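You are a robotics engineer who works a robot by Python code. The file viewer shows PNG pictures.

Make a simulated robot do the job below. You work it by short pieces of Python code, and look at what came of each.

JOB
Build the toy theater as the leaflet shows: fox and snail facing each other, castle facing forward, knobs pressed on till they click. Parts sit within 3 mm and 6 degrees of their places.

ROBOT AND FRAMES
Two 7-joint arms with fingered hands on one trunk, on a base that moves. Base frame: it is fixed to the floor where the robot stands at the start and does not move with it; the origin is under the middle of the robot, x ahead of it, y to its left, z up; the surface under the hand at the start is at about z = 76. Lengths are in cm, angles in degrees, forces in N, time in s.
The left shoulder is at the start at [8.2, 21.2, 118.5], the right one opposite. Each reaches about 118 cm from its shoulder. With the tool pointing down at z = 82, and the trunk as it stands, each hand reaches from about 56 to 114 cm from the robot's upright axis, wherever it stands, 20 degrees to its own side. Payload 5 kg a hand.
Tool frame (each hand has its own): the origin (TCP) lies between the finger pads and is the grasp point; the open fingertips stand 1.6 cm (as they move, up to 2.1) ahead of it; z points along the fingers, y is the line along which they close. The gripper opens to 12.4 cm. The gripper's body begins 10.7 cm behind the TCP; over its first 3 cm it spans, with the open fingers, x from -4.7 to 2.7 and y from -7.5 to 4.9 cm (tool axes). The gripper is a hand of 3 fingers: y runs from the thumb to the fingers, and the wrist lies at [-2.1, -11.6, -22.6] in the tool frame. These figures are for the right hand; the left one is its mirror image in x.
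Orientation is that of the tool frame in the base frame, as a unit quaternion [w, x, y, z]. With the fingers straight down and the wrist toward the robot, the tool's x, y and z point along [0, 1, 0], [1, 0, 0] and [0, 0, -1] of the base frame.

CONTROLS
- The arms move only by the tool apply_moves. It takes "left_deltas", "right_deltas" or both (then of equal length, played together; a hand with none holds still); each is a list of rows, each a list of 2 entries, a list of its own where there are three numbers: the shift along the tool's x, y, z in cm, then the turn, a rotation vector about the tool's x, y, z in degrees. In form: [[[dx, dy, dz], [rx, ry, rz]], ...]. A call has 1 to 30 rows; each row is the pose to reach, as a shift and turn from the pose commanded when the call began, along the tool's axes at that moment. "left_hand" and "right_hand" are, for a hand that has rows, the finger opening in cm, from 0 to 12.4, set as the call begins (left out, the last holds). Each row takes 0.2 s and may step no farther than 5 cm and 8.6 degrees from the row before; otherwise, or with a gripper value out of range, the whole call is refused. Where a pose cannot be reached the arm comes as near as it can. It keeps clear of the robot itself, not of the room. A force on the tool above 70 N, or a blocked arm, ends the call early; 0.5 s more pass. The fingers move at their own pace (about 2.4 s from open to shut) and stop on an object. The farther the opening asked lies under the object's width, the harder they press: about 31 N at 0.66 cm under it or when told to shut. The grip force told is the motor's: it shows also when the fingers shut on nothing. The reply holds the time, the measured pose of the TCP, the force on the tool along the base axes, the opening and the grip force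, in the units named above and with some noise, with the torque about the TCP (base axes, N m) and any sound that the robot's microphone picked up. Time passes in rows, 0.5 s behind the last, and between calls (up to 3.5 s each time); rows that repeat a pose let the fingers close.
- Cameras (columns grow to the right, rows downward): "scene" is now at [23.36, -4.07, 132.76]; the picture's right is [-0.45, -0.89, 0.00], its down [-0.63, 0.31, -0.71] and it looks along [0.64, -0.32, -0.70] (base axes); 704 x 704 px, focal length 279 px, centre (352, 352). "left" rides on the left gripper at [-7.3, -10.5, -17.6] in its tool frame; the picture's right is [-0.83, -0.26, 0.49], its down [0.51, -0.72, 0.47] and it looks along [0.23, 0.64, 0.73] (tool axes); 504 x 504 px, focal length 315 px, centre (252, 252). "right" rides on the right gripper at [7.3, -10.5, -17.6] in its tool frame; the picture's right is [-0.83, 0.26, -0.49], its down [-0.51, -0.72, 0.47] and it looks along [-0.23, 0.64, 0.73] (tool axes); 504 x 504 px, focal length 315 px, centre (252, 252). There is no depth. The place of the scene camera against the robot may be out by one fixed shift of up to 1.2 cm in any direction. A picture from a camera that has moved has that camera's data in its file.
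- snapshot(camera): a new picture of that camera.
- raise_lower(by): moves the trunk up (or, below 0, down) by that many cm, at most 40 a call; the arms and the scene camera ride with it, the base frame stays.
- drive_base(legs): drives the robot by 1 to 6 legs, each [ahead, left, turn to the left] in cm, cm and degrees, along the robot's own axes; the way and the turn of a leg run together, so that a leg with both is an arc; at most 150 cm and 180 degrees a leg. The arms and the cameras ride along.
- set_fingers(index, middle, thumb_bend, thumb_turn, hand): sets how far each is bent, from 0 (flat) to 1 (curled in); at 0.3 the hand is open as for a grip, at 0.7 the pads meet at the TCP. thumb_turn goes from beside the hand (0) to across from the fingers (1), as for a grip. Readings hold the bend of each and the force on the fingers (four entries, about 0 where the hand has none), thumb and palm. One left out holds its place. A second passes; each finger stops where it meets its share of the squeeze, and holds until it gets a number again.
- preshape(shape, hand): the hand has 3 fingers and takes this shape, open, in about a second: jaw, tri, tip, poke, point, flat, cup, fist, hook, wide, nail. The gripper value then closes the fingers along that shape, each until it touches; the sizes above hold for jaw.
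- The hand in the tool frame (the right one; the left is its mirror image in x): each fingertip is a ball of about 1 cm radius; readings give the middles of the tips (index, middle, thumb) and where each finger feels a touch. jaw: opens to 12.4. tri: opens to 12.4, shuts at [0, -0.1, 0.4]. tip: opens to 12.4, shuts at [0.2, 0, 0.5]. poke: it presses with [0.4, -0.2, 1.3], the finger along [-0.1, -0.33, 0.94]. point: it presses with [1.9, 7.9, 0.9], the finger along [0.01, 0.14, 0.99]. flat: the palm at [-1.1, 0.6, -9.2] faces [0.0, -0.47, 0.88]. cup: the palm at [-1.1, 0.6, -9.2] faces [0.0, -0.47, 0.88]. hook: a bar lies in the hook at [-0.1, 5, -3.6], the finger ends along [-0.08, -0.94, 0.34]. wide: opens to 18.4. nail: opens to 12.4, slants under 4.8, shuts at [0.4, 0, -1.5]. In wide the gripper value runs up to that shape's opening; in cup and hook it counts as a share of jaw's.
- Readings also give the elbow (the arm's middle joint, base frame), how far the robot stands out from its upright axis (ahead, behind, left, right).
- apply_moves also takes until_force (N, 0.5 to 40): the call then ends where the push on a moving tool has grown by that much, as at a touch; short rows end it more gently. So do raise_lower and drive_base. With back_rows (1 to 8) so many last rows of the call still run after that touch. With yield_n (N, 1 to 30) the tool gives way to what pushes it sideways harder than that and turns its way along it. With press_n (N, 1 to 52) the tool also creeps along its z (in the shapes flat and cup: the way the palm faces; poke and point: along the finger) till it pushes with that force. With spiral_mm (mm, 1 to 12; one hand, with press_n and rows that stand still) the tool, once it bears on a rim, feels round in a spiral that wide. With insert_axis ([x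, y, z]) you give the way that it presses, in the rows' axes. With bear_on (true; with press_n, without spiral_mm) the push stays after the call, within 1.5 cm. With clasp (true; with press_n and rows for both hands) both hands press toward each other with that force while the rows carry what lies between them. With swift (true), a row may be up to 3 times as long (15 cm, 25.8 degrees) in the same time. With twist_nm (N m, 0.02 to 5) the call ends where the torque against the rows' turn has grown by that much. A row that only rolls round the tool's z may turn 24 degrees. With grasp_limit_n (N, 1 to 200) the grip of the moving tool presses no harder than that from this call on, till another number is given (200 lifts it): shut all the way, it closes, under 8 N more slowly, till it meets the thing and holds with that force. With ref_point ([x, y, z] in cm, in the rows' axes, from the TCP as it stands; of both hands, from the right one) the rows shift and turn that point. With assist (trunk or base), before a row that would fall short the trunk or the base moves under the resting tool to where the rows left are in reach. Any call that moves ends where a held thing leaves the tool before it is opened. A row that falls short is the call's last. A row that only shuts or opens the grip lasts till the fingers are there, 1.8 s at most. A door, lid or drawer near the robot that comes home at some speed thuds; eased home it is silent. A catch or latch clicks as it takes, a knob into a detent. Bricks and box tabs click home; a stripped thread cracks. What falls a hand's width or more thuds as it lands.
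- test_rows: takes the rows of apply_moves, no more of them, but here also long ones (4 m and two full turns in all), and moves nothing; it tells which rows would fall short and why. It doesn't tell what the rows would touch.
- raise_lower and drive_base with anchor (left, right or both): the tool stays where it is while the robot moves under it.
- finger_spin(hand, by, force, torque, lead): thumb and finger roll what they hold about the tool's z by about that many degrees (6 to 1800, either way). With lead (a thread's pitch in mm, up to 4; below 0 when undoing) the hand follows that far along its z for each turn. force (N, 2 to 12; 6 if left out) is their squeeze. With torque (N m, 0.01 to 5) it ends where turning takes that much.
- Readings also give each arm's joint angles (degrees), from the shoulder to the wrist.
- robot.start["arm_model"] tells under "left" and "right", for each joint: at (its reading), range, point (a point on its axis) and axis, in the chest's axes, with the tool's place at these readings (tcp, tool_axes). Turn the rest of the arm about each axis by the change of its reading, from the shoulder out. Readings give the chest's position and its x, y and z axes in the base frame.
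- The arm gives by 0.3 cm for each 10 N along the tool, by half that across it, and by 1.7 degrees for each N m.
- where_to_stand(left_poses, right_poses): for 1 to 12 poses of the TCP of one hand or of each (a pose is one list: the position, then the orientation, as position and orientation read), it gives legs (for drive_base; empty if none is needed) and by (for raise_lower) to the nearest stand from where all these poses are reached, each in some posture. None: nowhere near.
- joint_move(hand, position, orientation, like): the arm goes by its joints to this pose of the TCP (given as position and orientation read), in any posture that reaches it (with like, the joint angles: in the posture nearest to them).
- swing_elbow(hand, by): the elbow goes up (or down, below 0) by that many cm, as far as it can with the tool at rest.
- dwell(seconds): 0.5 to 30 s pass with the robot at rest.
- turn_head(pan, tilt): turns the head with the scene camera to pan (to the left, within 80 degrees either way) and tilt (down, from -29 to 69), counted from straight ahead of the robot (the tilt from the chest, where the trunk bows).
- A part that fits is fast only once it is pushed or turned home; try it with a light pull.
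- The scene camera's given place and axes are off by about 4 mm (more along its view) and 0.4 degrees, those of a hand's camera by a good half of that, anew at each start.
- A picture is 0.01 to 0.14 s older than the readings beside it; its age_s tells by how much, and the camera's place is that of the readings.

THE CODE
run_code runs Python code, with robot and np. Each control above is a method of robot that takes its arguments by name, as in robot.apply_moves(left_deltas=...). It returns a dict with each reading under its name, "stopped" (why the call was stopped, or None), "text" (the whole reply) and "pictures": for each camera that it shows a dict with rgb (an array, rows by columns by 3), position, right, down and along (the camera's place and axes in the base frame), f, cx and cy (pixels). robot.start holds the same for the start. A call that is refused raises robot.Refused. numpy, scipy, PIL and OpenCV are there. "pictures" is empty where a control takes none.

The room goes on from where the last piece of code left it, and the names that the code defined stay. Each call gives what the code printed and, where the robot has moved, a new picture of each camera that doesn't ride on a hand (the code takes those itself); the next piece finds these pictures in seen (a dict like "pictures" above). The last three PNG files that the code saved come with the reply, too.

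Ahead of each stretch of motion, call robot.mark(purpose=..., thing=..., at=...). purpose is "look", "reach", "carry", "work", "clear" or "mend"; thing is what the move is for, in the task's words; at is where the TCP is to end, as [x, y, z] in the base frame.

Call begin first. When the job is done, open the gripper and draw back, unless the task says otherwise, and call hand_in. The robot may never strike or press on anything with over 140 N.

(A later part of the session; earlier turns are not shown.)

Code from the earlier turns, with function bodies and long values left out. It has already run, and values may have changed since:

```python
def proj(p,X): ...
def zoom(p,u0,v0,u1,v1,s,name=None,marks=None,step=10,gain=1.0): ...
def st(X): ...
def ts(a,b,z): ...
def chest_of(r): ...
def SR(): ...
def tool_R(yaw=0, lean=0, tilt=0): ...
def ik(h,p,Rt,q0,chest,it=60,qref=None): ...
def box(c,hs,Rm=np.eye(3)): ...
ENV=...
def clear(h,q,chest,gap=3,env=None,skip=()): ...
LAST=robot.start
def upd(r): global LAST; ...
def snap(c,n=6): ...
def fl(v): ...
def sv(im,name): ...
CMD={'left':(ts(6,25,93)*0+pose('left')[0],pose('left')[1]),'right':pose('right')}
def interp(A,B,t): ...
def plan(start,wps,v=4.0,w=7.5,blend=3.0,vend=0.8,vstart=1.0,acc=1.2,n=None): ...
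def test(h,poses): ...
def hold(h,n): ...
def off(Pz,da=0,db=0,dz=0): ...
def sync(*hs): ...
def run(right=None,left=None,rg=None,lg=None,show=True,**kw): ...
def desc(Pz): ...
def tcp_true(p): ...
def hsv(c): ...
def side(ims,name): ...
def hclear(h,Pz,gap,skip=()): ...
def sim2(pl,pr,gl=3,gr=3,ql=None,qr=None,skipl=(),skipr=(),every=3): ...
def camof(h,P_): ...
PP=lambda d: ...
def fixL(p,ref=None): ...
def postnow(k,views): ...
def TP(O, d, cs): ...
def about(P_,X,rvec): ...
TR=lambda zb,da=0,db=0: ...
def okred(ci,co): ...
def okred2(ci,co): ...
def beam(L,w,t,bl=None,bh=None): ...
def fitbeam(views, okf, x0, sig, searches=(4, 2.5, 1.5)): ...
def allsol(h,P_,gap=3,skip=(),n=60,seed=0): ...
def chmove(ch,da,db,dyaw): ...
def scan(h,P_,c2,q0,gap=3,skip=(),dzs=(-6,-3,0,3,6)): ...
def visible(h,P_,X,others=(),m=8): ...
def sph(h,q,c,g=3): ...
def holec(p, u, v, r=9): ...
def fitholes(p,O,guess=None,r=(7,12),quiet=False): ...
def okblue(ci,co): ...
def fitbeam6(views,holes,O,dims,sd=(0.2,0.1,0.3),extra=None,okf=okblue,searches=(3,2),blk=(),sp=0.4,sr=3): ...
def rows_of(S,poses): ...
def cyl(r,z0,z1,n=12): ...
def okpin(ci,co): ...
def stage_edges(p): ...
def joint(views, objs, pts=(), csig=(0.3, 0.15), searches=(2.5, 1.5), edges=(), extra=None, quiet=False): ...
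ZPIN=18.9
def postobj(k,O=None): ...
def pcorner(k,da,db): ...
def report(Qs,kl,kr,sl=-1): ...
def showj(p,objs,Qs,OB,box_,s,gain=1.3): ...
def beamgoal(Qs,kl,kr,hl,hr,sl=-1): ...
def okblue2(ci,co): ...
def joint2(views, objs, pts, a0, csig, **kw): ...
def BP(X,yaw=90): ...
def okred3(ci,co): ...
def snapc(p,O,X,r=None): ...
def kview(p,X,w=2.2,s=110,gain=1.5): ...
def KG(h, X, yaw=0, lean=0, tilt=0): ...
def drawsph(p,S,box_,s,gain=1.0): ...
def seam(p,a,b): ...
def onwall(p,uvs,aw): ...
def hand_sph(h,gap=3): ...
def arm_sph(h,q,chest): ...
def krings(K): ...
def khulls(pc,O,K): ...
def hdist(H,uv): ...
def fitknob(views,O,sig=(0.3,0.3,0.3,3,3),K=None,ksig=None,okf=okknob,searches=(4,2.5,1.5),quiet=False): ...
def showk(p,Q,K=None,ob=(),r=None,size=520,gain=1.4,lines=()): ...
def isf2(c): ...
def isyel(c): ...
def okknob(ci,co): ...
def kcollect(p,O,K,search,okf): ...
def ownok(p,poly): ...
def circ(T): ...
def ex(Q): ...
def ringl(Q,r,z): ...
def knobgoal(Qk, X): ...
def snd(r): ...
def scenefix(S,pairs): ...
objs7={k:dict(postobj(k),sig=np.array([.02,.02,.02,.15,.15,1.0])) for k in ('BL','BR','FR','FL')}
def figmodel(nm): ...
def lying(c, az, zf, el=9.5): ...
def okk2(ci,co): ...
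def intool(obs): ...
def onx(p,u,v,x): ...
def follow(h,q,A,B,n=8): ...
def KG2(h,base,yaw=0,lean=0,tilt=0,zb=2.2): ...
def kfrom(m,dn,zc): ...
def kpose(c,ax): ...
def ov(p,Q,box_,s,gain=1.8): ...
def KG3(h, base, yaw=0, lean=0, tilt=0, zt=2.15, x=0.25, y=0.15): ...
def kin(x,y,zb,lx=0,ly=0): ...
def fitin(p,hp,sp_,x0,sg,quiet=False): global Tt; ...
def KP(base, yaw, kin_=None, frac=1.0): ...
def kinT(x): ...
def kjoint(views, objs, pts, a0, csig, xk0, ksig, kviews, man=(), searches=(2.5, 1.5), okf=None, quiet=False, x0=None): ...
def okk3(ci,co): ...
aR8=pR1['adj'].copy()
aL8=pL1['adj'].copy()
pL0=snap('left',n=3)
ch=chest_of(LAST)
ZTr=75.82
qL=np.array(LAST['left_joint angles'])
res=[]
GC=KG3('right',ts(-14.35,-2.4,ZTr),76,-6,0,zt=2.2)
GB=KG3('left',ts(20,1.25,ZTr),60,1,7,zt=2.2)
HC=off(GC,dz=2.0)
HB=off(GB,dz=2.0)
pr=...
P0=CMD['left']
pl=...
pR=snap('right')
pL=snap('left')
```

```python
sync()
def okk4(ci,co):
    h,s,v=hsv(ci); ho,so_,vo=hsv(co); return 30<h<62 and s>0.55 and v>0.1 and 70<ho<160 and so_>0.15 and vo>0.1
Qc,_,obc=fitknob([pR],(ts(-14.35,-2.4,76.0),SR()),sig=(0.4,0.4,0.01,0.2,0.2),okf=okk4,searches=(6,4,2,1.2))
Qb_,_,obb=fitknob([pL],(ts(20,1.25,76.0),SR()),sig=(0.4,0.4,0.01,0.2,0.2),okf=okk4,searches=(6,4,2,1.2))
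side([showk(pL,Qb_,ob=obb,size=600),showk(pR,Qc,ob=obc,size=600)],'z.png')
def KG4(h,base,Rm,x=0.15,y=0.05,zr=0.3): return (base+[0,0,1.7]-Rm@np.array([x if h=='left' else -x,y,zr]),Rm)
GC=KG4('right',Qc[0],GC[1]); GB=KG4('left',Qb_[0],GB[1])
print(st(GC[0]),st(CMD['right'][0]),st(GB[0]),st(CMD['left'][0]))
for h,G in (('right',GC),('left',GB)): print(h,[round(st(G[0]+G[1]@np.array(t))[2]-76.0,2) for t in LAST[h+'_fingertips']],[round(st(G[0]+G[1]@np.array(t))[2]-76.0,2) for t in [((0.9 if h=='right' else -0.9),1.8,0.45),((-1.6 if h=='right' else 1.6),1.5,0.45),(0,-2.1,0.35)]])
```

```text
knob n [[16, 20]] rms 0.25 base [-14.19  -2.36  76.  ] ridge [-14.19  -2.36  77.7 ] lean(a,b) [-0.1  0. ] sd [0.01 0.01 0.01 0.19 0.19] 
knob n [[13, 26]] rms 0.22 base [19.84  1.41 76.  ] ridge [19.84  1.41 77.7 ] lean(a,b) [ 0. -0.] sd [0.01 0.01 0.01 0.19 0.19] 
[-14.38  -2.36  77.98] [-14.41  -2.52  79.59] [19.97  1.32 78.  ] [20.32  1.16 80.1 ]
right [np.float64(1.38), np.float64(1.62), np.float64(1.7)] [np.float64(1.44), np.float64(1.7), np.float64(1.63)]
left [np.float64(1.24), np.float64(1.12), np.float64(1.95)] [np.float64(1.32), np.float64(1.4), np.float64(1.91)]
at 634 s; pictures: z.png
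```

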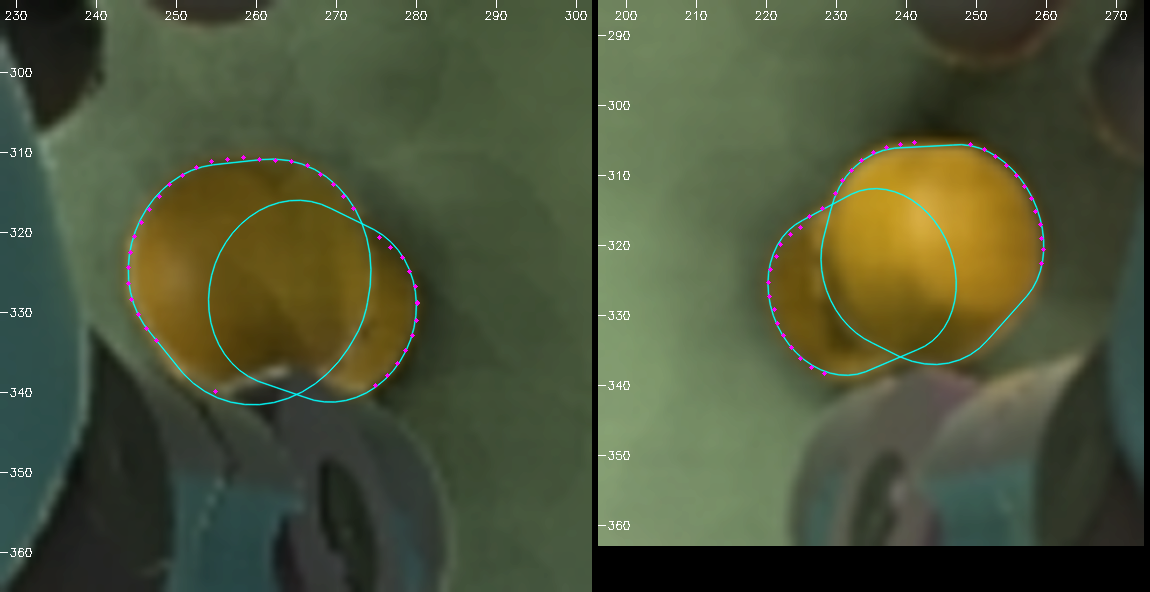

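```python
GC=KG4('right',Qc[0],tool_R(75,-4.5,0),zr=0.2); GB=KG4('left',Qb_[0],tool_R(60,2.5,4.5),zr=0.2)
for h,G in (('right',GC),('left',GB)): print(h,[round(st(G[0]+G[1]@np.array(t))[2]-76.0,2) for t in LAST[h+'_fingertips']],[round(st(G[0]+G[1]@np.array(t))[2]-76.0,2) for t in [((0.9 if h=='right' else -0.9),1.8,0.45),((-1.6 if h=='right' else 1.6),1.5,0.45),(0,-2.1,0.35)]])
mk=lambda P0,G:[ (lambda p:(np.r_[p[0][:2],P0[0][2]*(1-t)+G[0][2]*t],p[1]))(interp(P0,G,min(1,t*1.6))) for t in (0.2,0.42,0.64,0.82,0.94,1,1)]
pr=mk(CMD['right'],GC); pl=mk(CMD['left'],GB)
sim2(pl,pr,gl=3.6,gr=3.6,skipl=('kB','table'),skipr=('kC','table'),every=3)
r=run(right=pr,left=pl,until_force=2.5)
pR2=snap('right',n=4); pL2=snap('left',n=4)
Qc2,_,obc=fitknob([pR2],Qc,sig=(0.4,0.4,0.01,0.2,0.2),okf=okk4,searches=(4,2,1.2))
Qb2,_,obb=fitknob([pL2],Qb_,sig=(0.4,0.4,0.01,0.2,0.2),okf=okk4,searches=(4,2,1.2))
for p,Q in ((pR2,Qc2),(pL2,Qb2)): Tt=tcp_true(p); print(p['cam'],'ridge in tool',(Q[0]+[0,0,1.7]-Tt[0])@Tt[1])
side([showk(pL2,Qb2,ob=obb,size=600),showk(pR2,Qc2,ob=obc,size=600)],'z.png')
```

```text
right [np.float64(1.31), np.float64(1.49), np.float64(1.61)] [np.float64(1.37), np.float64(1.56), np.float64(1.54)]
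left [np.float64(1.23), np.float64(1.18), np.float64(1.71)] [np.float64(1.27), np.float64(1.4), np.float64(1.71)]
0 L [20.  1. 80.] [  93.    2. -119.   47. -108.   74.  -64.] (1.6, 'wall') R [-14.  -2.  79.] [  95.   40. -124.  114.   40.  -24.   26.] (1.1, 'stage') hh 16.8
3 L [20.  1. 78.] [  92.    0. -120.   45. -109.   74.  -64.] (1.6, 'blue') R [-14.  -2.  78.] [  94.   39. -124.  112.   41.  -22.   26.] (0.8, 'stage') hh 15.7
6 L [20.  1. 78.] [  91.    0. -120.   44. -109.   74.  -64.] (1.3, 'blue') R [-14.  -2.  78.] [  94.   39. -124.  112.   40.  -22.   26.] (0.8, 'stage') hh 15.6
rows 7 min hh 15.6 L (1.3, 'blue') R (0.8, 'stage') err 0.01
right at [-14.58  -2.46  78.15] err [-0.22 -0.09  0.26] rot [-0.08  0.18  0.14]
left at [19.92  1.28 77.82] err [-0.04 -0.02 -0.08] rot [-0.24  0.15  0.01]
t 635.3 stopped: None
  right F [-1.09  0.51  0.1 ] T [ 0.01 -0.01  0.04] gap 3.69 grip 0.1 [0.1, 0.0, 0.0, 0.0, 0.0, 0.0] tips [[0.9, 2.73, 0.51], [-1.62, 2.84, 0.53], [-0.01, -2.87, 0.28]] touch None
     q [94.0, 39.0, -124.0, 112.5, 40.7, -22.6, 25.9] [(0.6, 'table'), (3.3, 'pFR')]
  left F [-0.01 -0.32 -0.4 ] T [ 0.01  0.   -0.01] gap 3.53 grip 0.1 [0.5, 0.0, 0.0, 0.1, 0.1, 0.0] tips [[-0.86, 2.68, 0.42], [1.58, 2.81, 0.57], [-0.03, -2.9, 0.41]] touch [[-1.32, 2.72, 1.6], None, None]
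     q [91.4, 0.1, -119.9, 44.3, -108.9, 74.1, -63.9] [(0.2, 'table'), (1.2, 'blue')]
knob n [[14, 10]] rms 0.33 base [-14.2   -2.51  76.  ] ridge [-14.2   -2.51  77.7 ] lean(a,b) [-0.2  0.1] sd [0.01 0.02 0.01 0.2  0.19] 
knob n [[15, 20]] rms 0.32 base [19.94  1.34 76.  ] ridge [19.94  1.34 77.7 ] lean(a,b) [ 0.2 -0. ] sd [0.01 0.01 0.01 0.2  0.19] 
right ridge in tool [-0.35  0.04  0.48]
left ridge in tool [0.01 0.07 0.11]
at 635 s; pictures: scene, z.png
```

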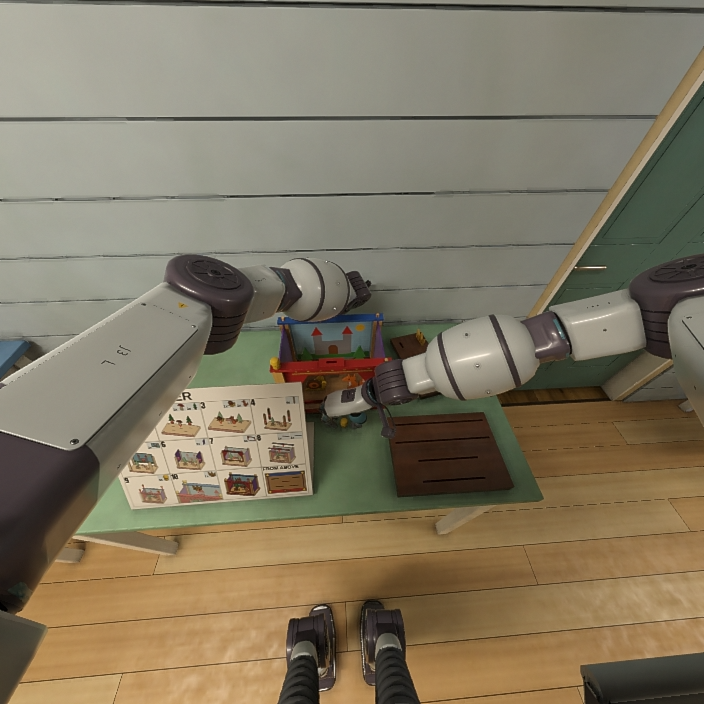

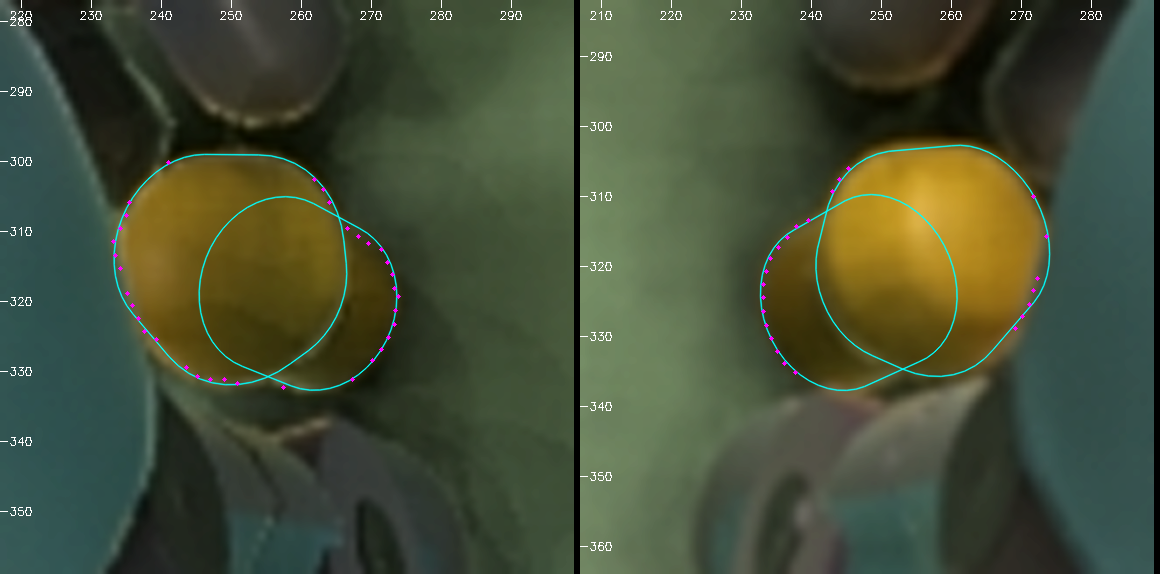

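```python
sync()
pr=[off(CMD['right'],0.1,0.03,-0.24)]*2; pl=[off(CMD['left'],-0.04,0.03,0.16)]*2
r=run(right=pr,left=pl,until_force=2.5,show=False); print(r['stopped'],st(CMD['right'][0]),st(CMD['left'][0]),LAST.get('left_touch'),LAST.get('right_touch'))
if abs(st(CMD['right'][0])[2]-77.92)<0.13 and abs(st(CMD['left'][0])[2]-77.98)<0.1:
    r=run(right=hold('right',5),left=hold('left',5),rg=0,lg=0,grasp_limit_n=5)
    for h in ('left','right'):
        T=LAST.get(h+'_touch')
        if T and all(t is not None for t in T): print(h,circ(T))
pR=snap('right'); pL=snap('left')
side([zoom(pL,212,278,294,358,10,gain=1.6,step=5),zoom(pR,212,278,294,358,10,gain=1.5,step=5)],'j.png')
```

```text
None [-14.54  -2.26  77.79] [19.96  1.3  78.02] None None
right at [-14.56  -2.27  77.81] err [-0.01 -0.01  0.02] rot [ 0.02 -0.02  0.  ]
left at [19.96  1.3  78.04] err [-0.01 -0.    0.02] rot [-0.01  0.02  0.01]
t 638.3 stopped: None
  right F [-0.08 -0.07 -0.07] T [-0.03 -0.02  0.02] gap 1.13 grip 4.9 [2.3, 1.9, 0.0, 0.1, 3.7, 0.0] tips [[0.78, 1.51, 0.4], [-1.64, 1.23, 0.54], [-0.06, -1.6, 0.23]] touch [[0.42, 0.96, 0.31], [-0.82, 0.76, 0.33], [-0.12, -0.77, 0.24]]
     q [93.8, 38.8, -124.0, 112.2, 40.6, -22.5, 25.9] [(-0.6, 'kC'), (3.2, 'pFR')]
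  left F [ 0.04 -0.08 -0.1 ] T [-0.03  0.    0.02] gap 1.27 grip 3.4 [1.9, 0.6, 0.1, 0.0, 2.3, 0.0] tips [[-0.95, 1.59, 0.46], [1.45, 1.38, 0.4], [-0.01, -1.49, 0.29]] touch [[-0.38, 0.93, 0.38], [0.93, 0.92, 0.24], [-0.07, -0.62, 0.22]]
     q [91.6, 0.3, -119.9, 44.6, -108.9, 74.2, -63.8] [(-0.7, 'kB'), (1.4, 'blue')]
left (array([0.27, 0.25]), np.float64(0.9377366744494958))
right (array([-0.09,  0.17]), np.float64(0.9400082883807062))
at 638 s; pictures: scene, j.png
```

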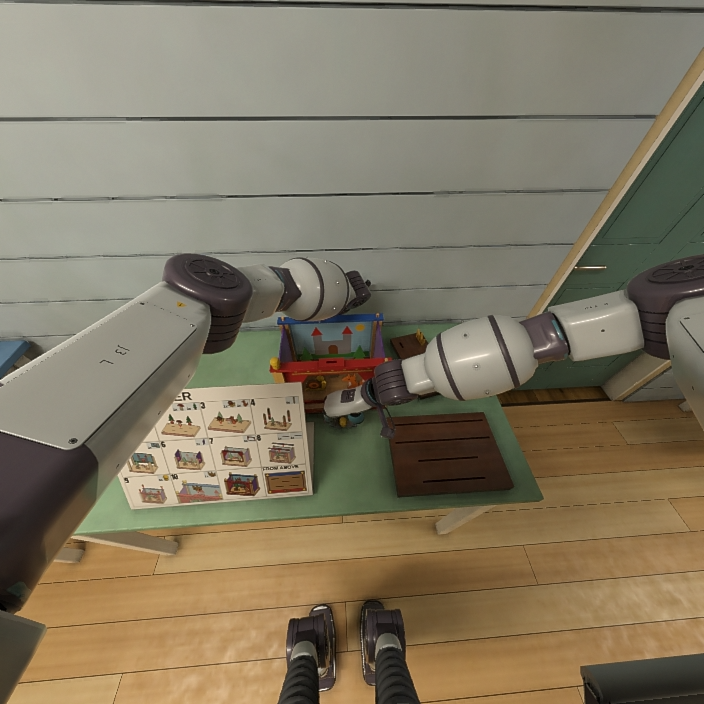

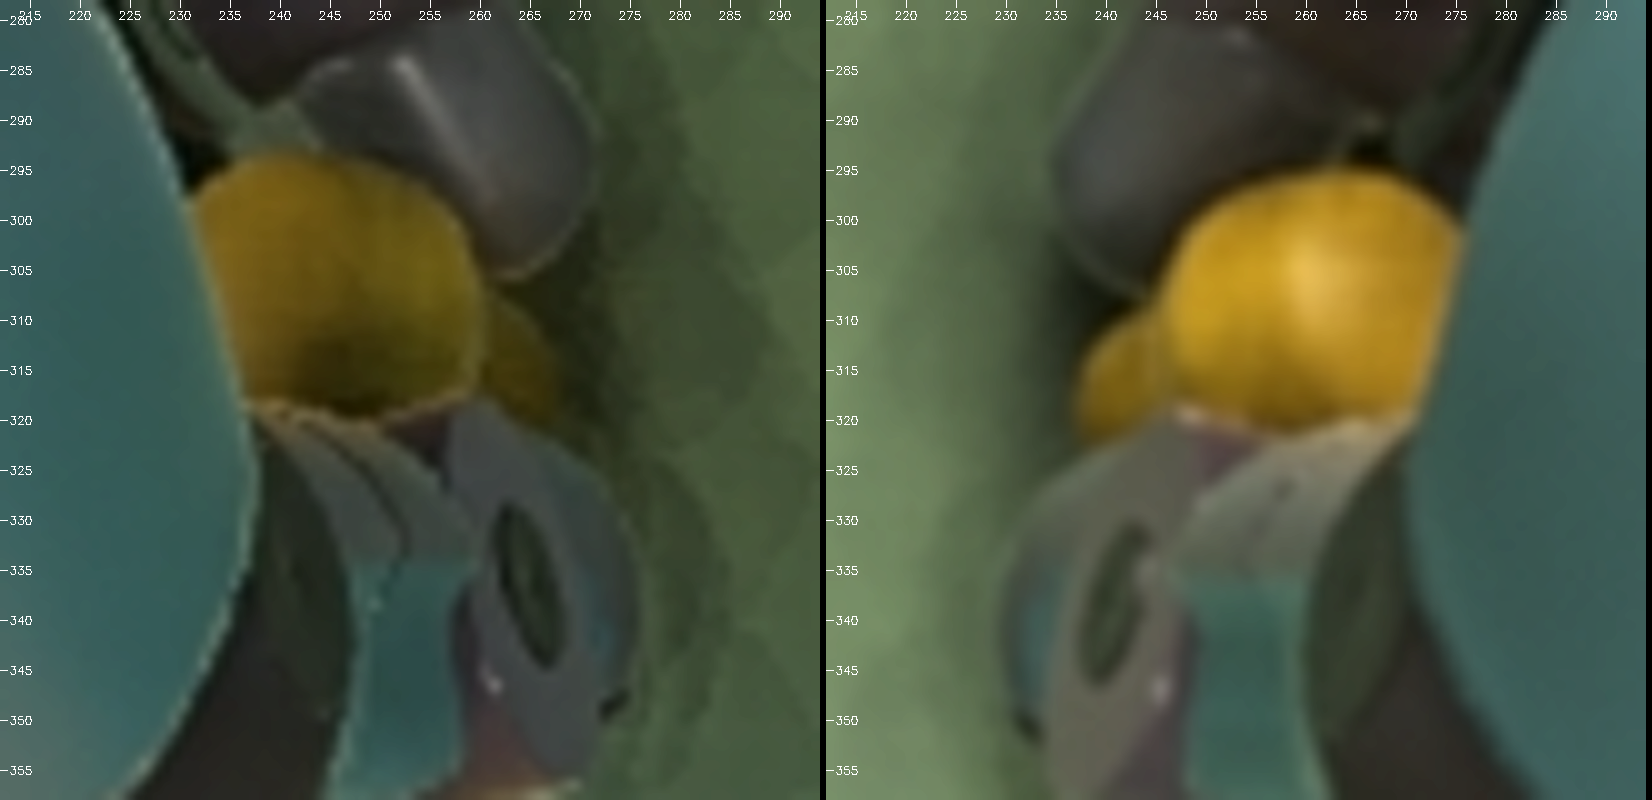

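```python
sync(); ch=chest_of(LAST)
KINr=kinT([-0.15,0.12,1.15,0,0]); KINl=kinT([0.25,0.2,1.15,0,0])
GR=KP(ts(-7.9,-15.5,101.0),65,KINr); GL=KP(ts(8.2,13.2,98.8),85,KINl)
P0=CMD['right']
pr=plan(P0,[off(P0,-0.1,0,3),(ts(-16,-3,88),tool_R(74,-5)),(ts(-16,-5,99),tool_R(70,-3)),(ts(-12,-14,103.5),tool_R(66)),GR],v=3.2,vstart=0.5,acc=0.8,vend=0.5)
P0=CMD['left']
pl=plan(P0,[off(P0,dz=3),(ts(19.6,1.6,92),tool_R(60,1,5)),(ts(18,4,102),tool_R(66,0,3)),off(GL,1,-1,3.2),GL],v=3.2,vstart=0.5,acc=0.8,vend=0.4,blend=[2,3,3,2.0])
sim2(pl,pr,gl=1,gr=1,skipl=('kB','table'),skipr=('kC','table'),every=2)
test('right',pr); test('left',pl)
print(proj(camof('right',GR),ts(8.2,13.2,97.5)),proj(camof('right',GR),ts(-8.2,-13.2,97.5)))
```

```text
0 L [20.  1. 79.] [  92.    1. -120.   46. -109.   75.  -64.] (1.8, 'wall') R [-15.  -2.  79.] [  95.   39. -124.  113.   42.  -23.   26.] (1.4, 'stage') hh 15.9
2 L [20.  1. 83.] [  96.    3. -119.   52. -108.   77.  -62.] (1.9, 'wall') R [-15.  -2.  83.] [  99.   41. -125.  117.   44.  -25.   26.] (3.1, 'pros') hh 16.9
4 L [20.  2. 89.] [ 102.    6. -118.   59. -107.   80.  -60.] (2.2, 'wall') R [-16.  -3.  89.] [ 105.   44. -124.  124.   47.  -28.   27.] (3.0, 'redb') hh 18.8
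6 L [19.  2. 96.] [ 107.    9. -117.   66. -105.   84.  -58.] (3.1, 'wall') R [-16.  -4.  95.] [ 113.   46. -125.  128.   56.  -29.   26.] (2.9, 'redb') hh 19.6
8 L [ 17.   4. 101.] [ 111.   12. -116.   72. -103.   90.  -53.] (4.3, 'wall') R [-15.  -8. 100.] [ 123.   50. -129.  129.   70.  -27.   17.] (3.7, 'redb') hh 20.0
10 L [ 13.   9. 103.] [ 113.   17. -116.   80. -101.   96.  -41.] (4.4, 'pBL') R [-13. -12. 103.] [ 129.   54. -134.  126.   87.  -26.    2.] (3.8, 'pFR') hh 17.4
12 L [ 10.  12. 103.] [ 114.   21. -116.   86.  -99.   99.  -33.] (3.6, 'pBL') R [-10. -15. 103.] [ 129.   55. -133.  122.   95.  -27.   -8.] (3.7, 'pFR') hh 15.8
14 L [  9.  13. 101.] [ 113.   22. -117.   87. -100.   98.  -31.] (1.5, 'pBL') R [ -8. -16. 102.] [ 127.   55. -132.  119.   98.  -27.  -11.] (3.1, 'pFR') hh 14.5
15 L [  8.  13. 100.] [ 112.   22. -117.   87. -100.   98.  -31.] (0.9, 'pBL') R [ -8. -16. 102.] [ 127.   55. -132.  119.   98.  -27.  -11.] (3.1, 'pFR') hh 14.2
rows 16 min hh 14.2 L (0.9, 'pBL') R (1.4, 'stage') err 0.01
test: every row is in reach
test: every row is in reach
[310.1  144.89] [220.92 308.19]
at 638 s; pictures: scene
```

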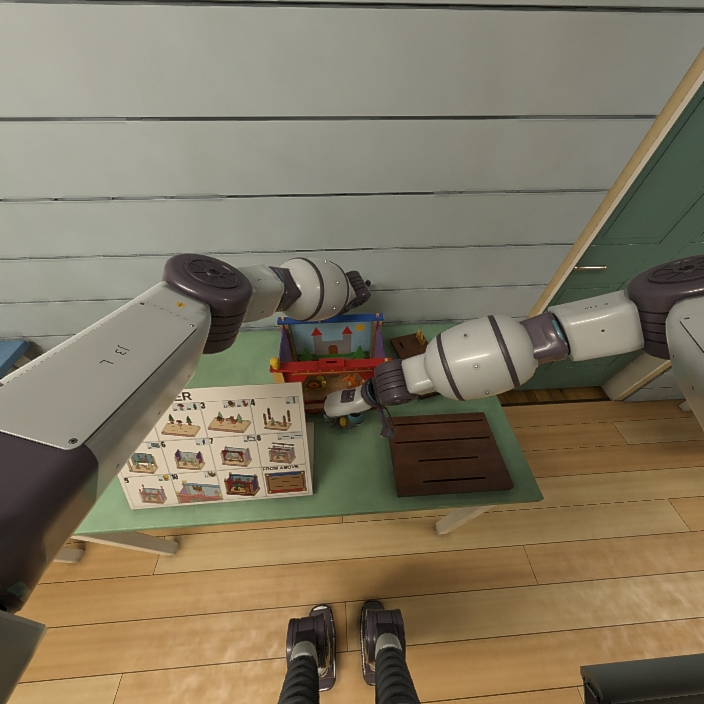

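```python
robot.mark(purpose='carry',thing='yellow knobs',at=fl(KP(ts(8.2,13.2,97.0),85,KINl)[0]))
r=run(right=pr,left=pl)
ENV.pop('kB',None); ENV.pop('kC',None)
TL=[LAST['left_touch']]; TRr=[LAST['right_touch']]
pR=snap('right'); pL=snap('left')
for h in ('left','right'):
    T=LAST.get(h+'_touch')
    if T and all(t is not None for t in T): print(h,circ(T))
side([zoom(pL,212,278,294,358,10,gain=1.3,step=5),zoom(pR,202,278,284,358,10,gain=1.2,step=5)],'j.png')
sv(zoom(pR,280,105,350,175,13,gain=1.3,step=5),'z.png')
side([pL['rgb'],pR['rgb']],'l.png')
```

```text
right at [ -8.06 -15.49 102.28] err [0.03 0.06 0.13] rot [0.33 0.01 0.16]
left at [ 8.18 12.8  99.96] err [-0.25 -0.18  0.01] rot [ 0.19 -0.02 -0.03]
t 641.9 stopped: None
  right F [ 0.42 -0.71 -0.1 ] T [-0.01  0.01  0.  ] gap 1.14 grip 4.7 [2.4, 1.8, 0.1, 0.0, 3.8, 0.0] tips [[0.78, 1.51, 0.4], [-1.64, 1.23, 0.54], [-0.06, -1.6, 0.23]] touch [[0.46, 0.89, 0.29], [-0.85, 0.74, 0.29], [-0.12, -0.83, 0.22]]
     q [117.7, 58.6, -120.8, 119.1, 94.3, -33.1, -10.7] [(3.3, 'pFR'), (26.1, 'pFR')]
  left F [ 0.2  -0.67 -0.3 ] T [ 0.   -0.01 -0.01] gap 1.2 grip 5.0 [3.1, 1.1, 0.0, 0.0, 3.6, 0.0] tips [[-0.76, 1.63, 0.54], [1.45, 1.38, 0.4], [-0.01, -1.49, 0.29]] touch [[-0.41, 1.05, 0.39], [0.96, 0.86, 0.33], [0.05, -0.58, 0.21]]
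     q [112.1, 21.5, -118.0, 87.3, -99.8, 97.8, -30.3] [(1.1, 'pBL'), (15.9, 'wall')]
left (array([0.19, 0.34]), np.float64(0.9298484471189036))
right (array([-0.12,  0.13]), np.float64(0.9565047845717467))
at 642 s; pictures: scene, j.png, z.png, l.png
```

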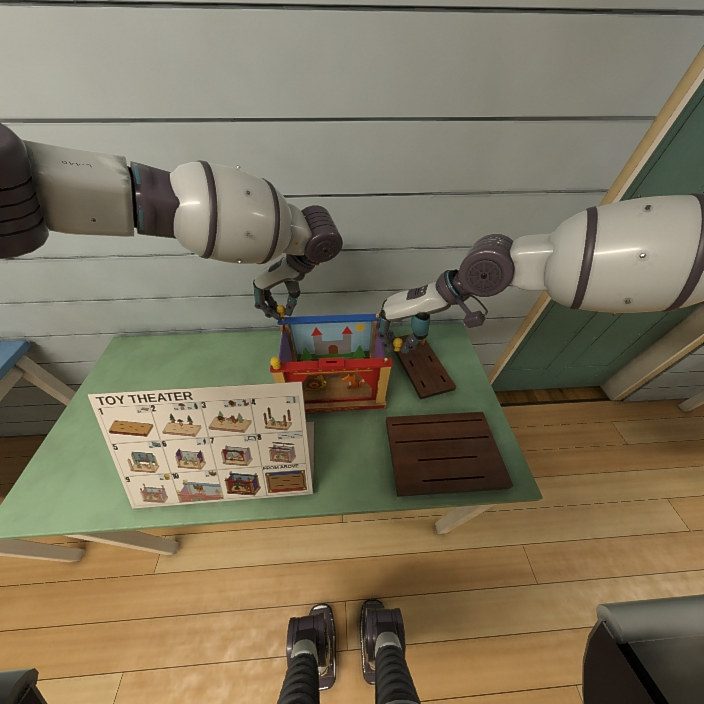

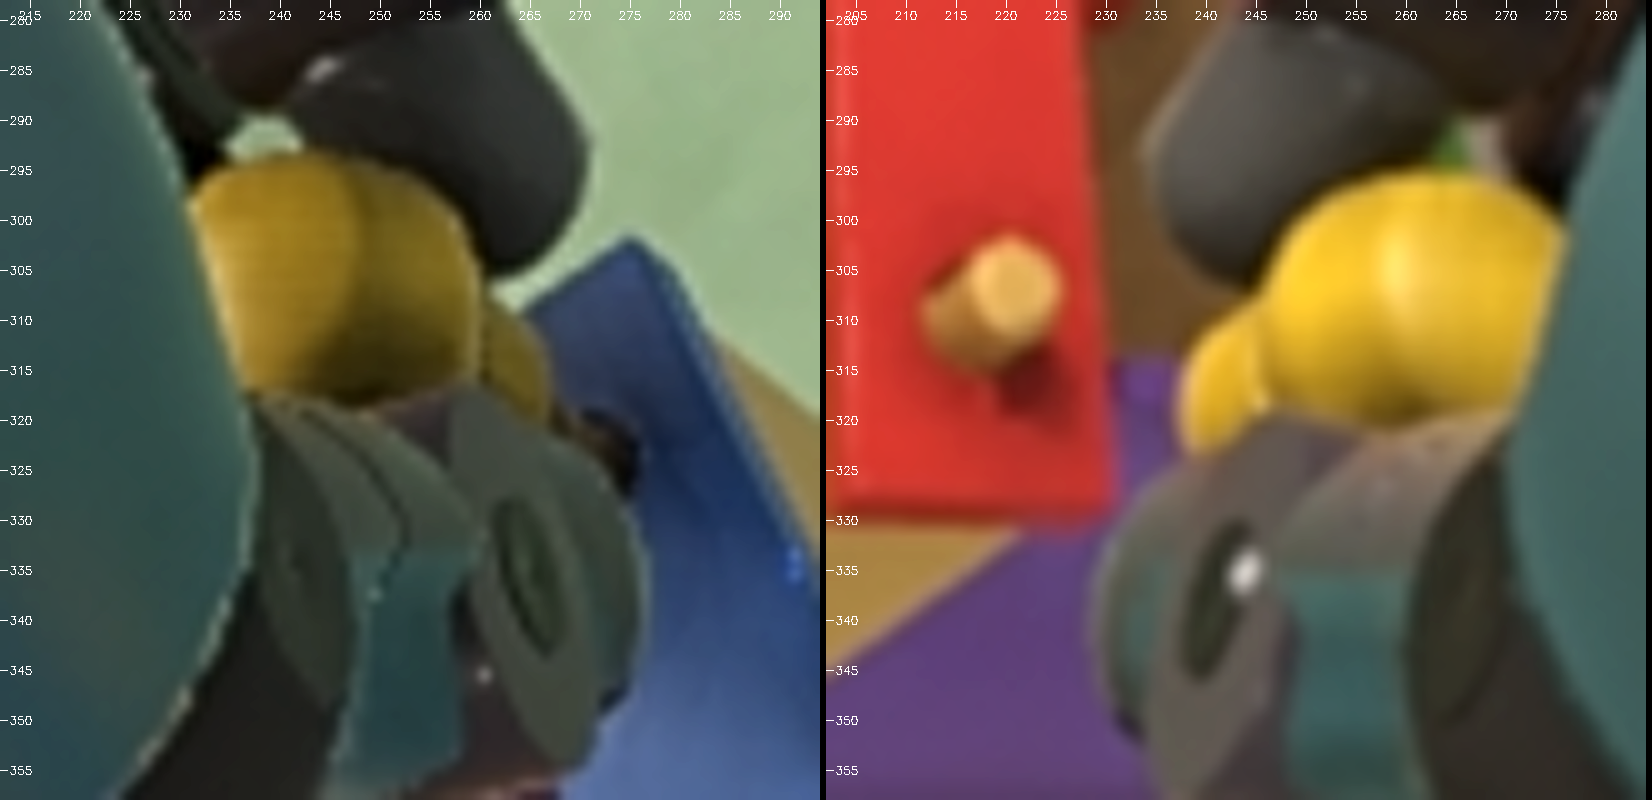

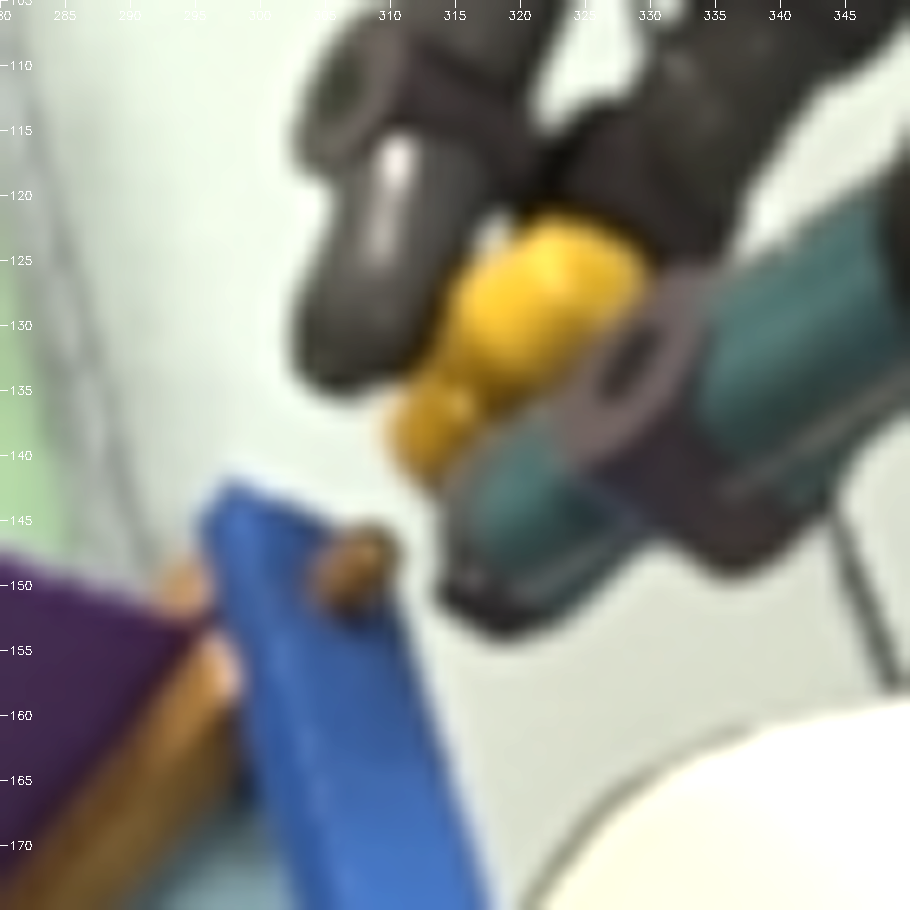

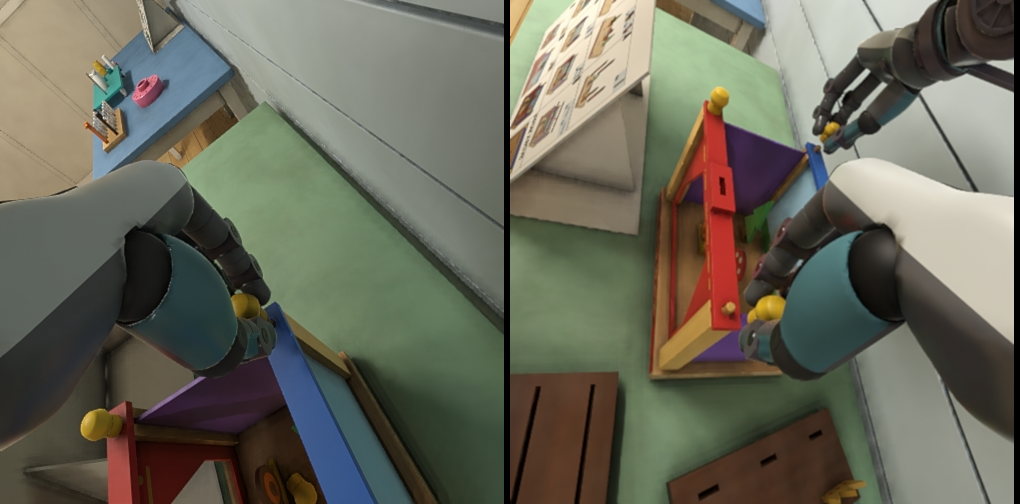

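```python
hpl=[(231,298),(234,295),(238,293.8),(243,293.3),(248,294.2),(253,296),(257,299),(259.3,303),(260,308)]; spl=[(262,307.7),(264.5,310.5),(266.3,314),(267.2,318)]
hr=[(314.3,128.5),(315.8,125.5),(318.5,123.5),(321.5,121.6),(325,122),(328,124),(329.7,126.3)]; sr_=[(310.3,135.5),(309.6,138),(310.5,141),(312.7,143)]
objs9={k:dict(objs7[k]) for k in ('BL','FL','FR','beam','red')}
for k in ('BL','FL','FR'): objs9[k]['sig']=np.array([0.02,0.02,0.02,0.3,0.3,1.0])
for k in ('beam','red'): objs9[k]['sig']=np.array([0.1,0.1,0.01,0.1,0.02,0.2])
pts9=[(pR,'BL',(0,0,ZPIN-0.05),np.array([308.7,147.3]),0.5),(pR,'FR',(0,0,ZPIN-0.05),np.array([221.1,306.6]),0.4)]
Q9,OB,Qk,KO,xkl,TLt=kjoint([pL,pR],objs9,pts9,[aL8,aR8*0.5],[(0.2,0.15),(0.25,0.15)],np.array([0.22,0.25,1.15,0,0]),[0.08,0.08,0.25,6,6],[],man=[(pL,1,hpl),(pL,0,spl),(pR,1,hr),(pR,0,sr_)],searches=(4,2.5,1.5))
for k in ('BL','FR'): print(k,'pin',st(Q9[k][0]+Q9[k][1]@[0,0,ZPIN]))
print(desc(Q9['beam']),desc(Q9['red']))
side([showk(pL,Qk,ob=KO,size=700),showk(pR,Qk,ob=KO,size=700)],'z.png')
side([showj(pL,objs9,Q9,OB,np.array((60,280,384,504)),3),showj(pR,objs9,Q9,OB,np.array((120,80,340,390)),3)],'j.png')
```

```text
edges [('l', 'BL', 18), ('l', 'beam', 16), ('l', 'red', 16), ('r', 'FL', 30), ('r', 'FR', 33), ('r', 'beam', 25), ('r', 'red', 95)] knob [('l', 0, 4), ('l', 1, 9), ('r', 0, 4), ('r', 1, 7)]
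pts [[1.1, -0.8], [0.2, 0.1]]
left adj [ 0.07  0.21 -0.04] [-0.   -0.    0.12]
right adj [-0.01 -0.15 -0.04] [0.06 0.02 0.09]
in hand [ 0.17  0.29  1.26 -1.77  1.76] sd [0.03 0.05 0.07 1.11 2.03] 
knob base [ 8.05 13.28 98.67] lean [1.9 1.4] TCP [ 8.22 12.99 99.92]
BL pin [ 8.17 13.17 97.57]
FR pin [ -8.28 -13.25  97.58]
(array([ 8.21, -0.02, 95.68]), array([ 0.01,  0.  , 90.07])) (array([-8.12,  0.09, 95.68]), array([ 0.  ,  0.  , 89.91]))
at 642 s; pictures: z.png, j.png
```

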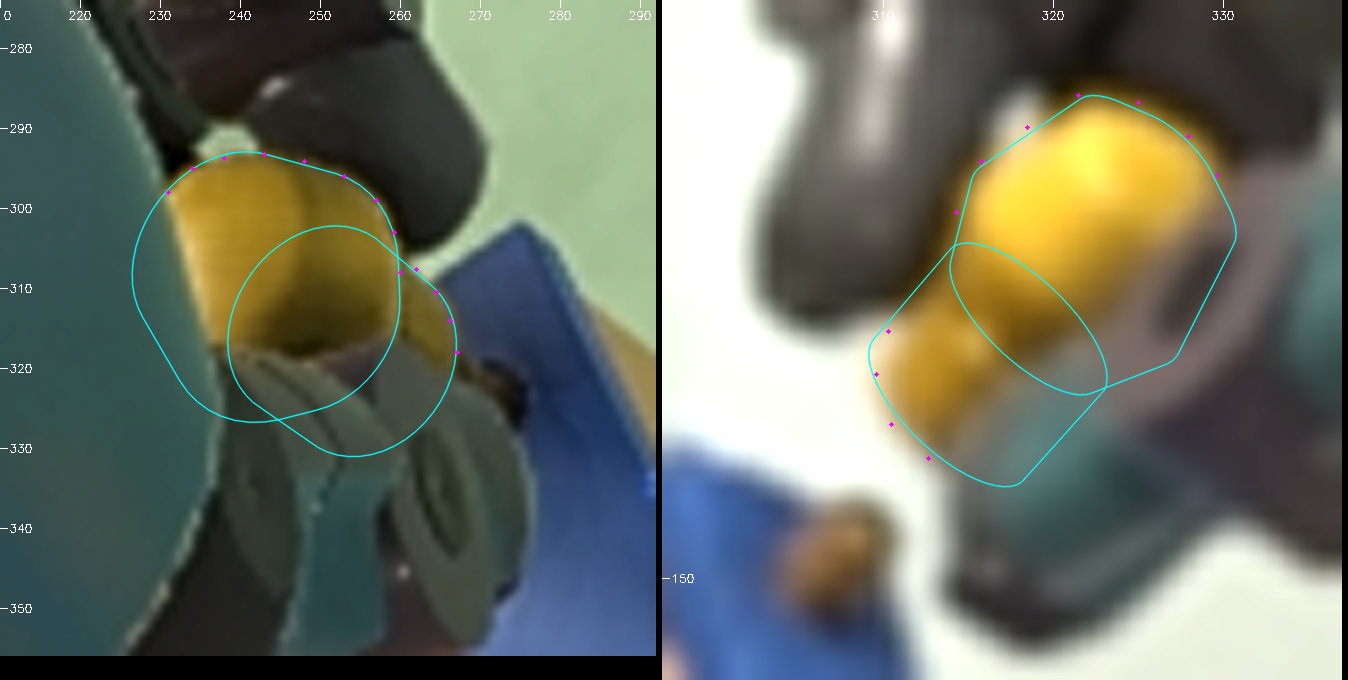

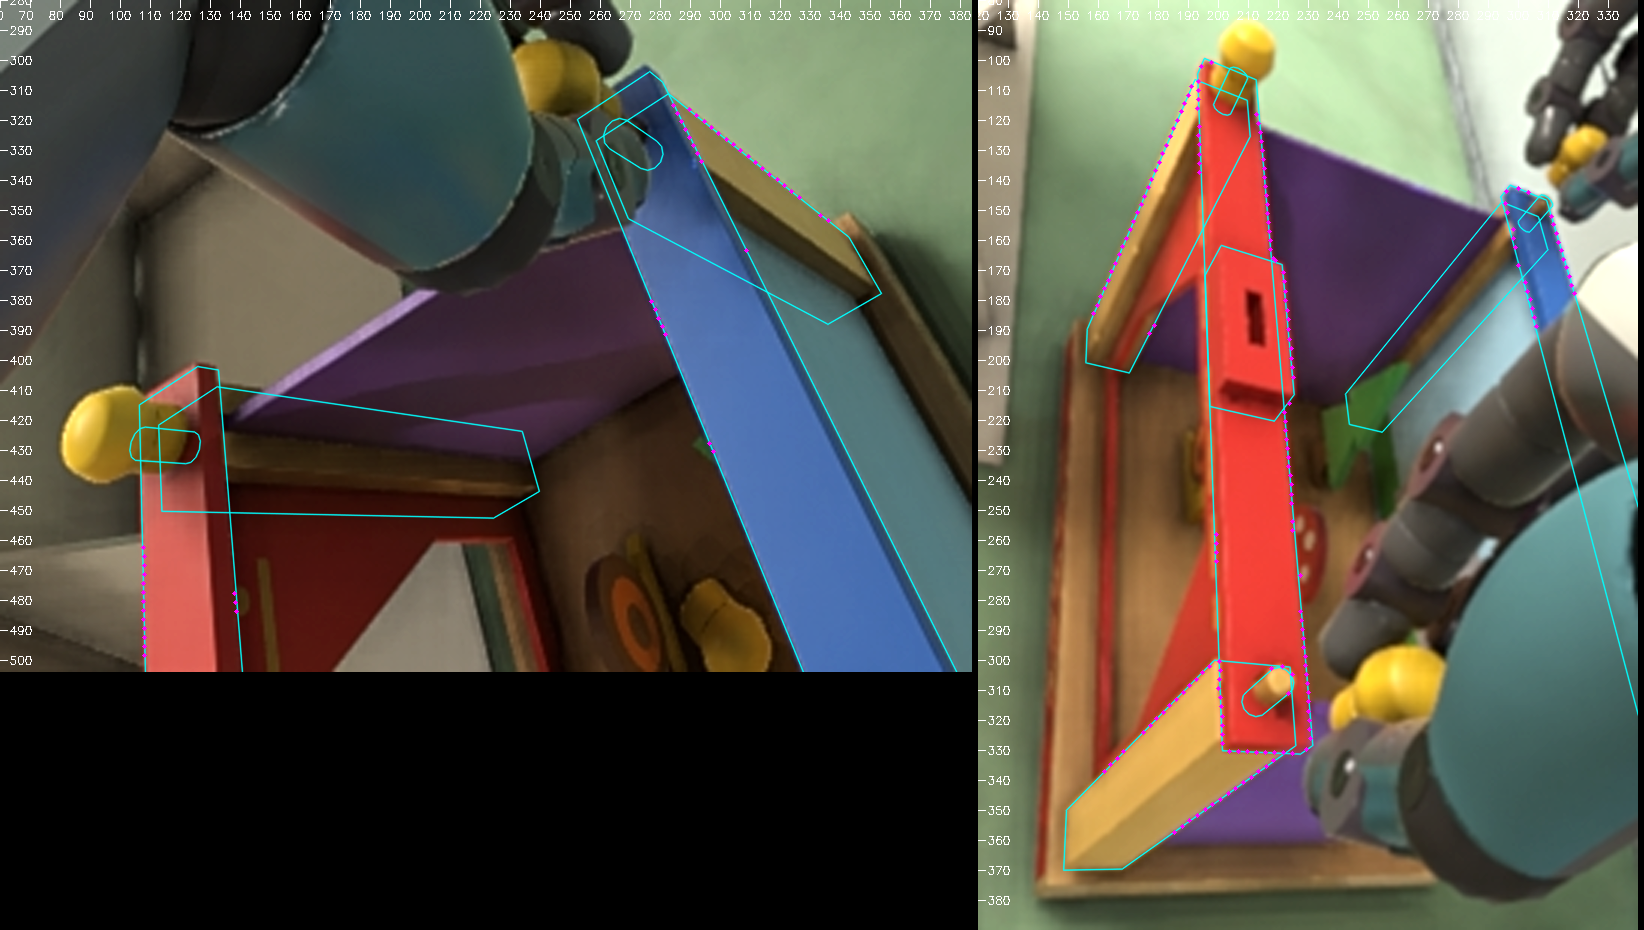

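```python
side([zoom(pL0,250,300,295,345,14,gain=1.3,step=5),zoom(pL,250,293,295,338,14,gain=1.8,step=5),zoom(pL,100,393,145,438,9,gain=1.3,step=5)],'z.png')
print(Q9['beam'][1].T@SR(), Q9['red'][1].T@SR())
```

```text
[[-0.  1.  0.]
 [-1. -0.  0.]
 [ 0. -0.  1.]] [[ 0.  1.  0.]
 [-1.  0.  0.]
 [ 0. -0.  1.]]
at 642 s; pictures: z.png
```

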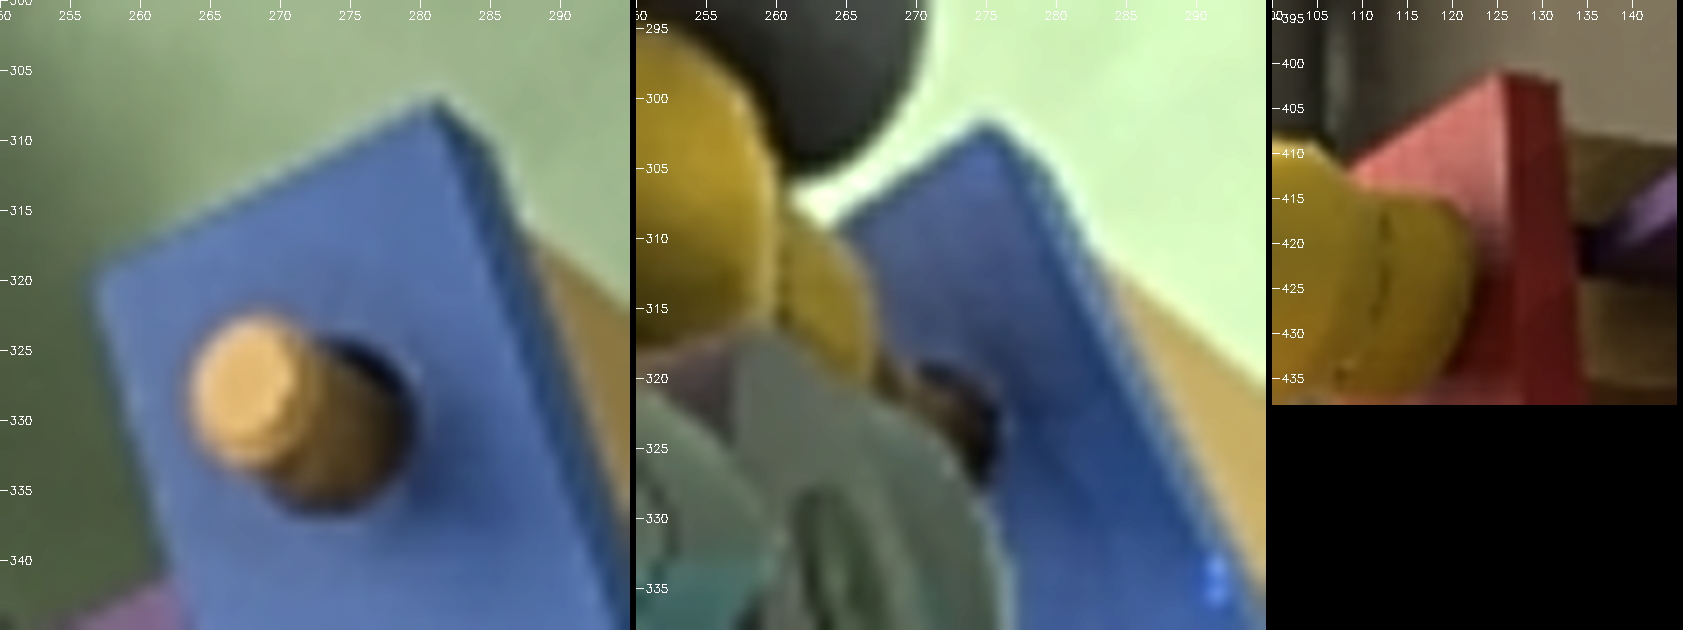

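```python
pts9=[(pR,'BL',(0,0,ZPIN-0.05),np.array([308.7,147.3]),0.5),(pR,'FR',(0,0,ZPIN-0.05),np.array([221.1,306.6]),0.4),
      (pL0,'BL',(0,0,ZPIN-0.05),np.array([267.6,327.8]),0.3),(pL0,'beam',(14.78,-1.19,0.8),np.array([281.3,306.7]),0.3),(pL0,'beam',(14.78,1.19,0.8),np.array([256.3,319.8]),0.4),
      (pL,'beam',(14.78,-1.19,0.8),np.array([275.1,301.1]),0.3),(pL,'red',(14.78,-1.19,0.8),np.array([125.7,400.7]),0.5),(pL,'red',(14.78,-1.19,0),np.array([132.2,402.2]),0.5)]
xs=[pL['adj'].copy(),pR['adj'].copy(),aL8]
Q9,OB,Qk,KO,xkl,TLt=kjoint([pL,pR,pL0],objs9,pts9,[aL8,aR8*0.5,aL8],[(0.2,0.15),(0.25,0.15),(0.2,0.15)],np.array([0.22,0.25,1.15,0,0]),[0.08,0.08,0.25,6,6],[],man=[(pL,1,hpl),(pL,0,spl),(pR,1,hr),(pR,0,sr_)],searches=(2.5,1.5),x0=xs)
for k in ('BL','FR'): print(k,'pin',st(Q9[k][0]+Q9[k][1]@[0,0,ZPIN]))
print(desc(Q9['beam']),desc(Q9['red']))
side([showj(pL,objs9,Q9,OB,np.array((230,280,320,370)),9),showj(pR,objs9,Q9,OB,np.array((280,115,340,175)),13)],'j.png')
```

```text
edges [('l', 'BL', 16), ('l', 'beam', 15), ('l', 'red', 17), ('r', 'FL', 29), ('r', 'FR', 33), ('r', 'beam', 22), ('r', 'red', 94), ('l', 'BL', 21), ('l', 'beam', 27), ('l', 'red', 16)] knob [('l', 0, 4), ('l', 1, 9), ('r', 0, 4), ('r', 1, 7)]
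pts [[0.9, -1.1], [0.2, 0.1], [-0.0, 0.2], [-0.1, 0.1], [-0.0, -0.3], [0.1, 0.2], [-0.1, 0.2], [0.3, -0.2]]
left adj [ 0.08  0.08 -0.02] [-0.07 -0.04  0.07]
right adj [ 0.   -0.16 -0.04] [0.08 0.04 0.07]
left adj [0.1  0.   0.01] [ 0.01 -0.04  0.13]
in hand [ 0.18  0.31  1.27 -1.83  1.35] sd [0.03 0.05 0.07 1.14 2.04] 
knob base [ 8.08 13.17 98.66] lean [1.9 1.1] TCP [ 8.26 12.85 99.93]
BL pin [ 8.16 13.21 97.57]
FR pin [ -8.27 -13.26  97.58]
(array([ 8.23,  0.1 , 95.68]), array([ 0.  ,  0.  , 90.05])) (array([-8.1 ,  0.08, 95.68]), array([-0.  , -0.  , 89.89]))
at 642 s; pictures: j.png
```

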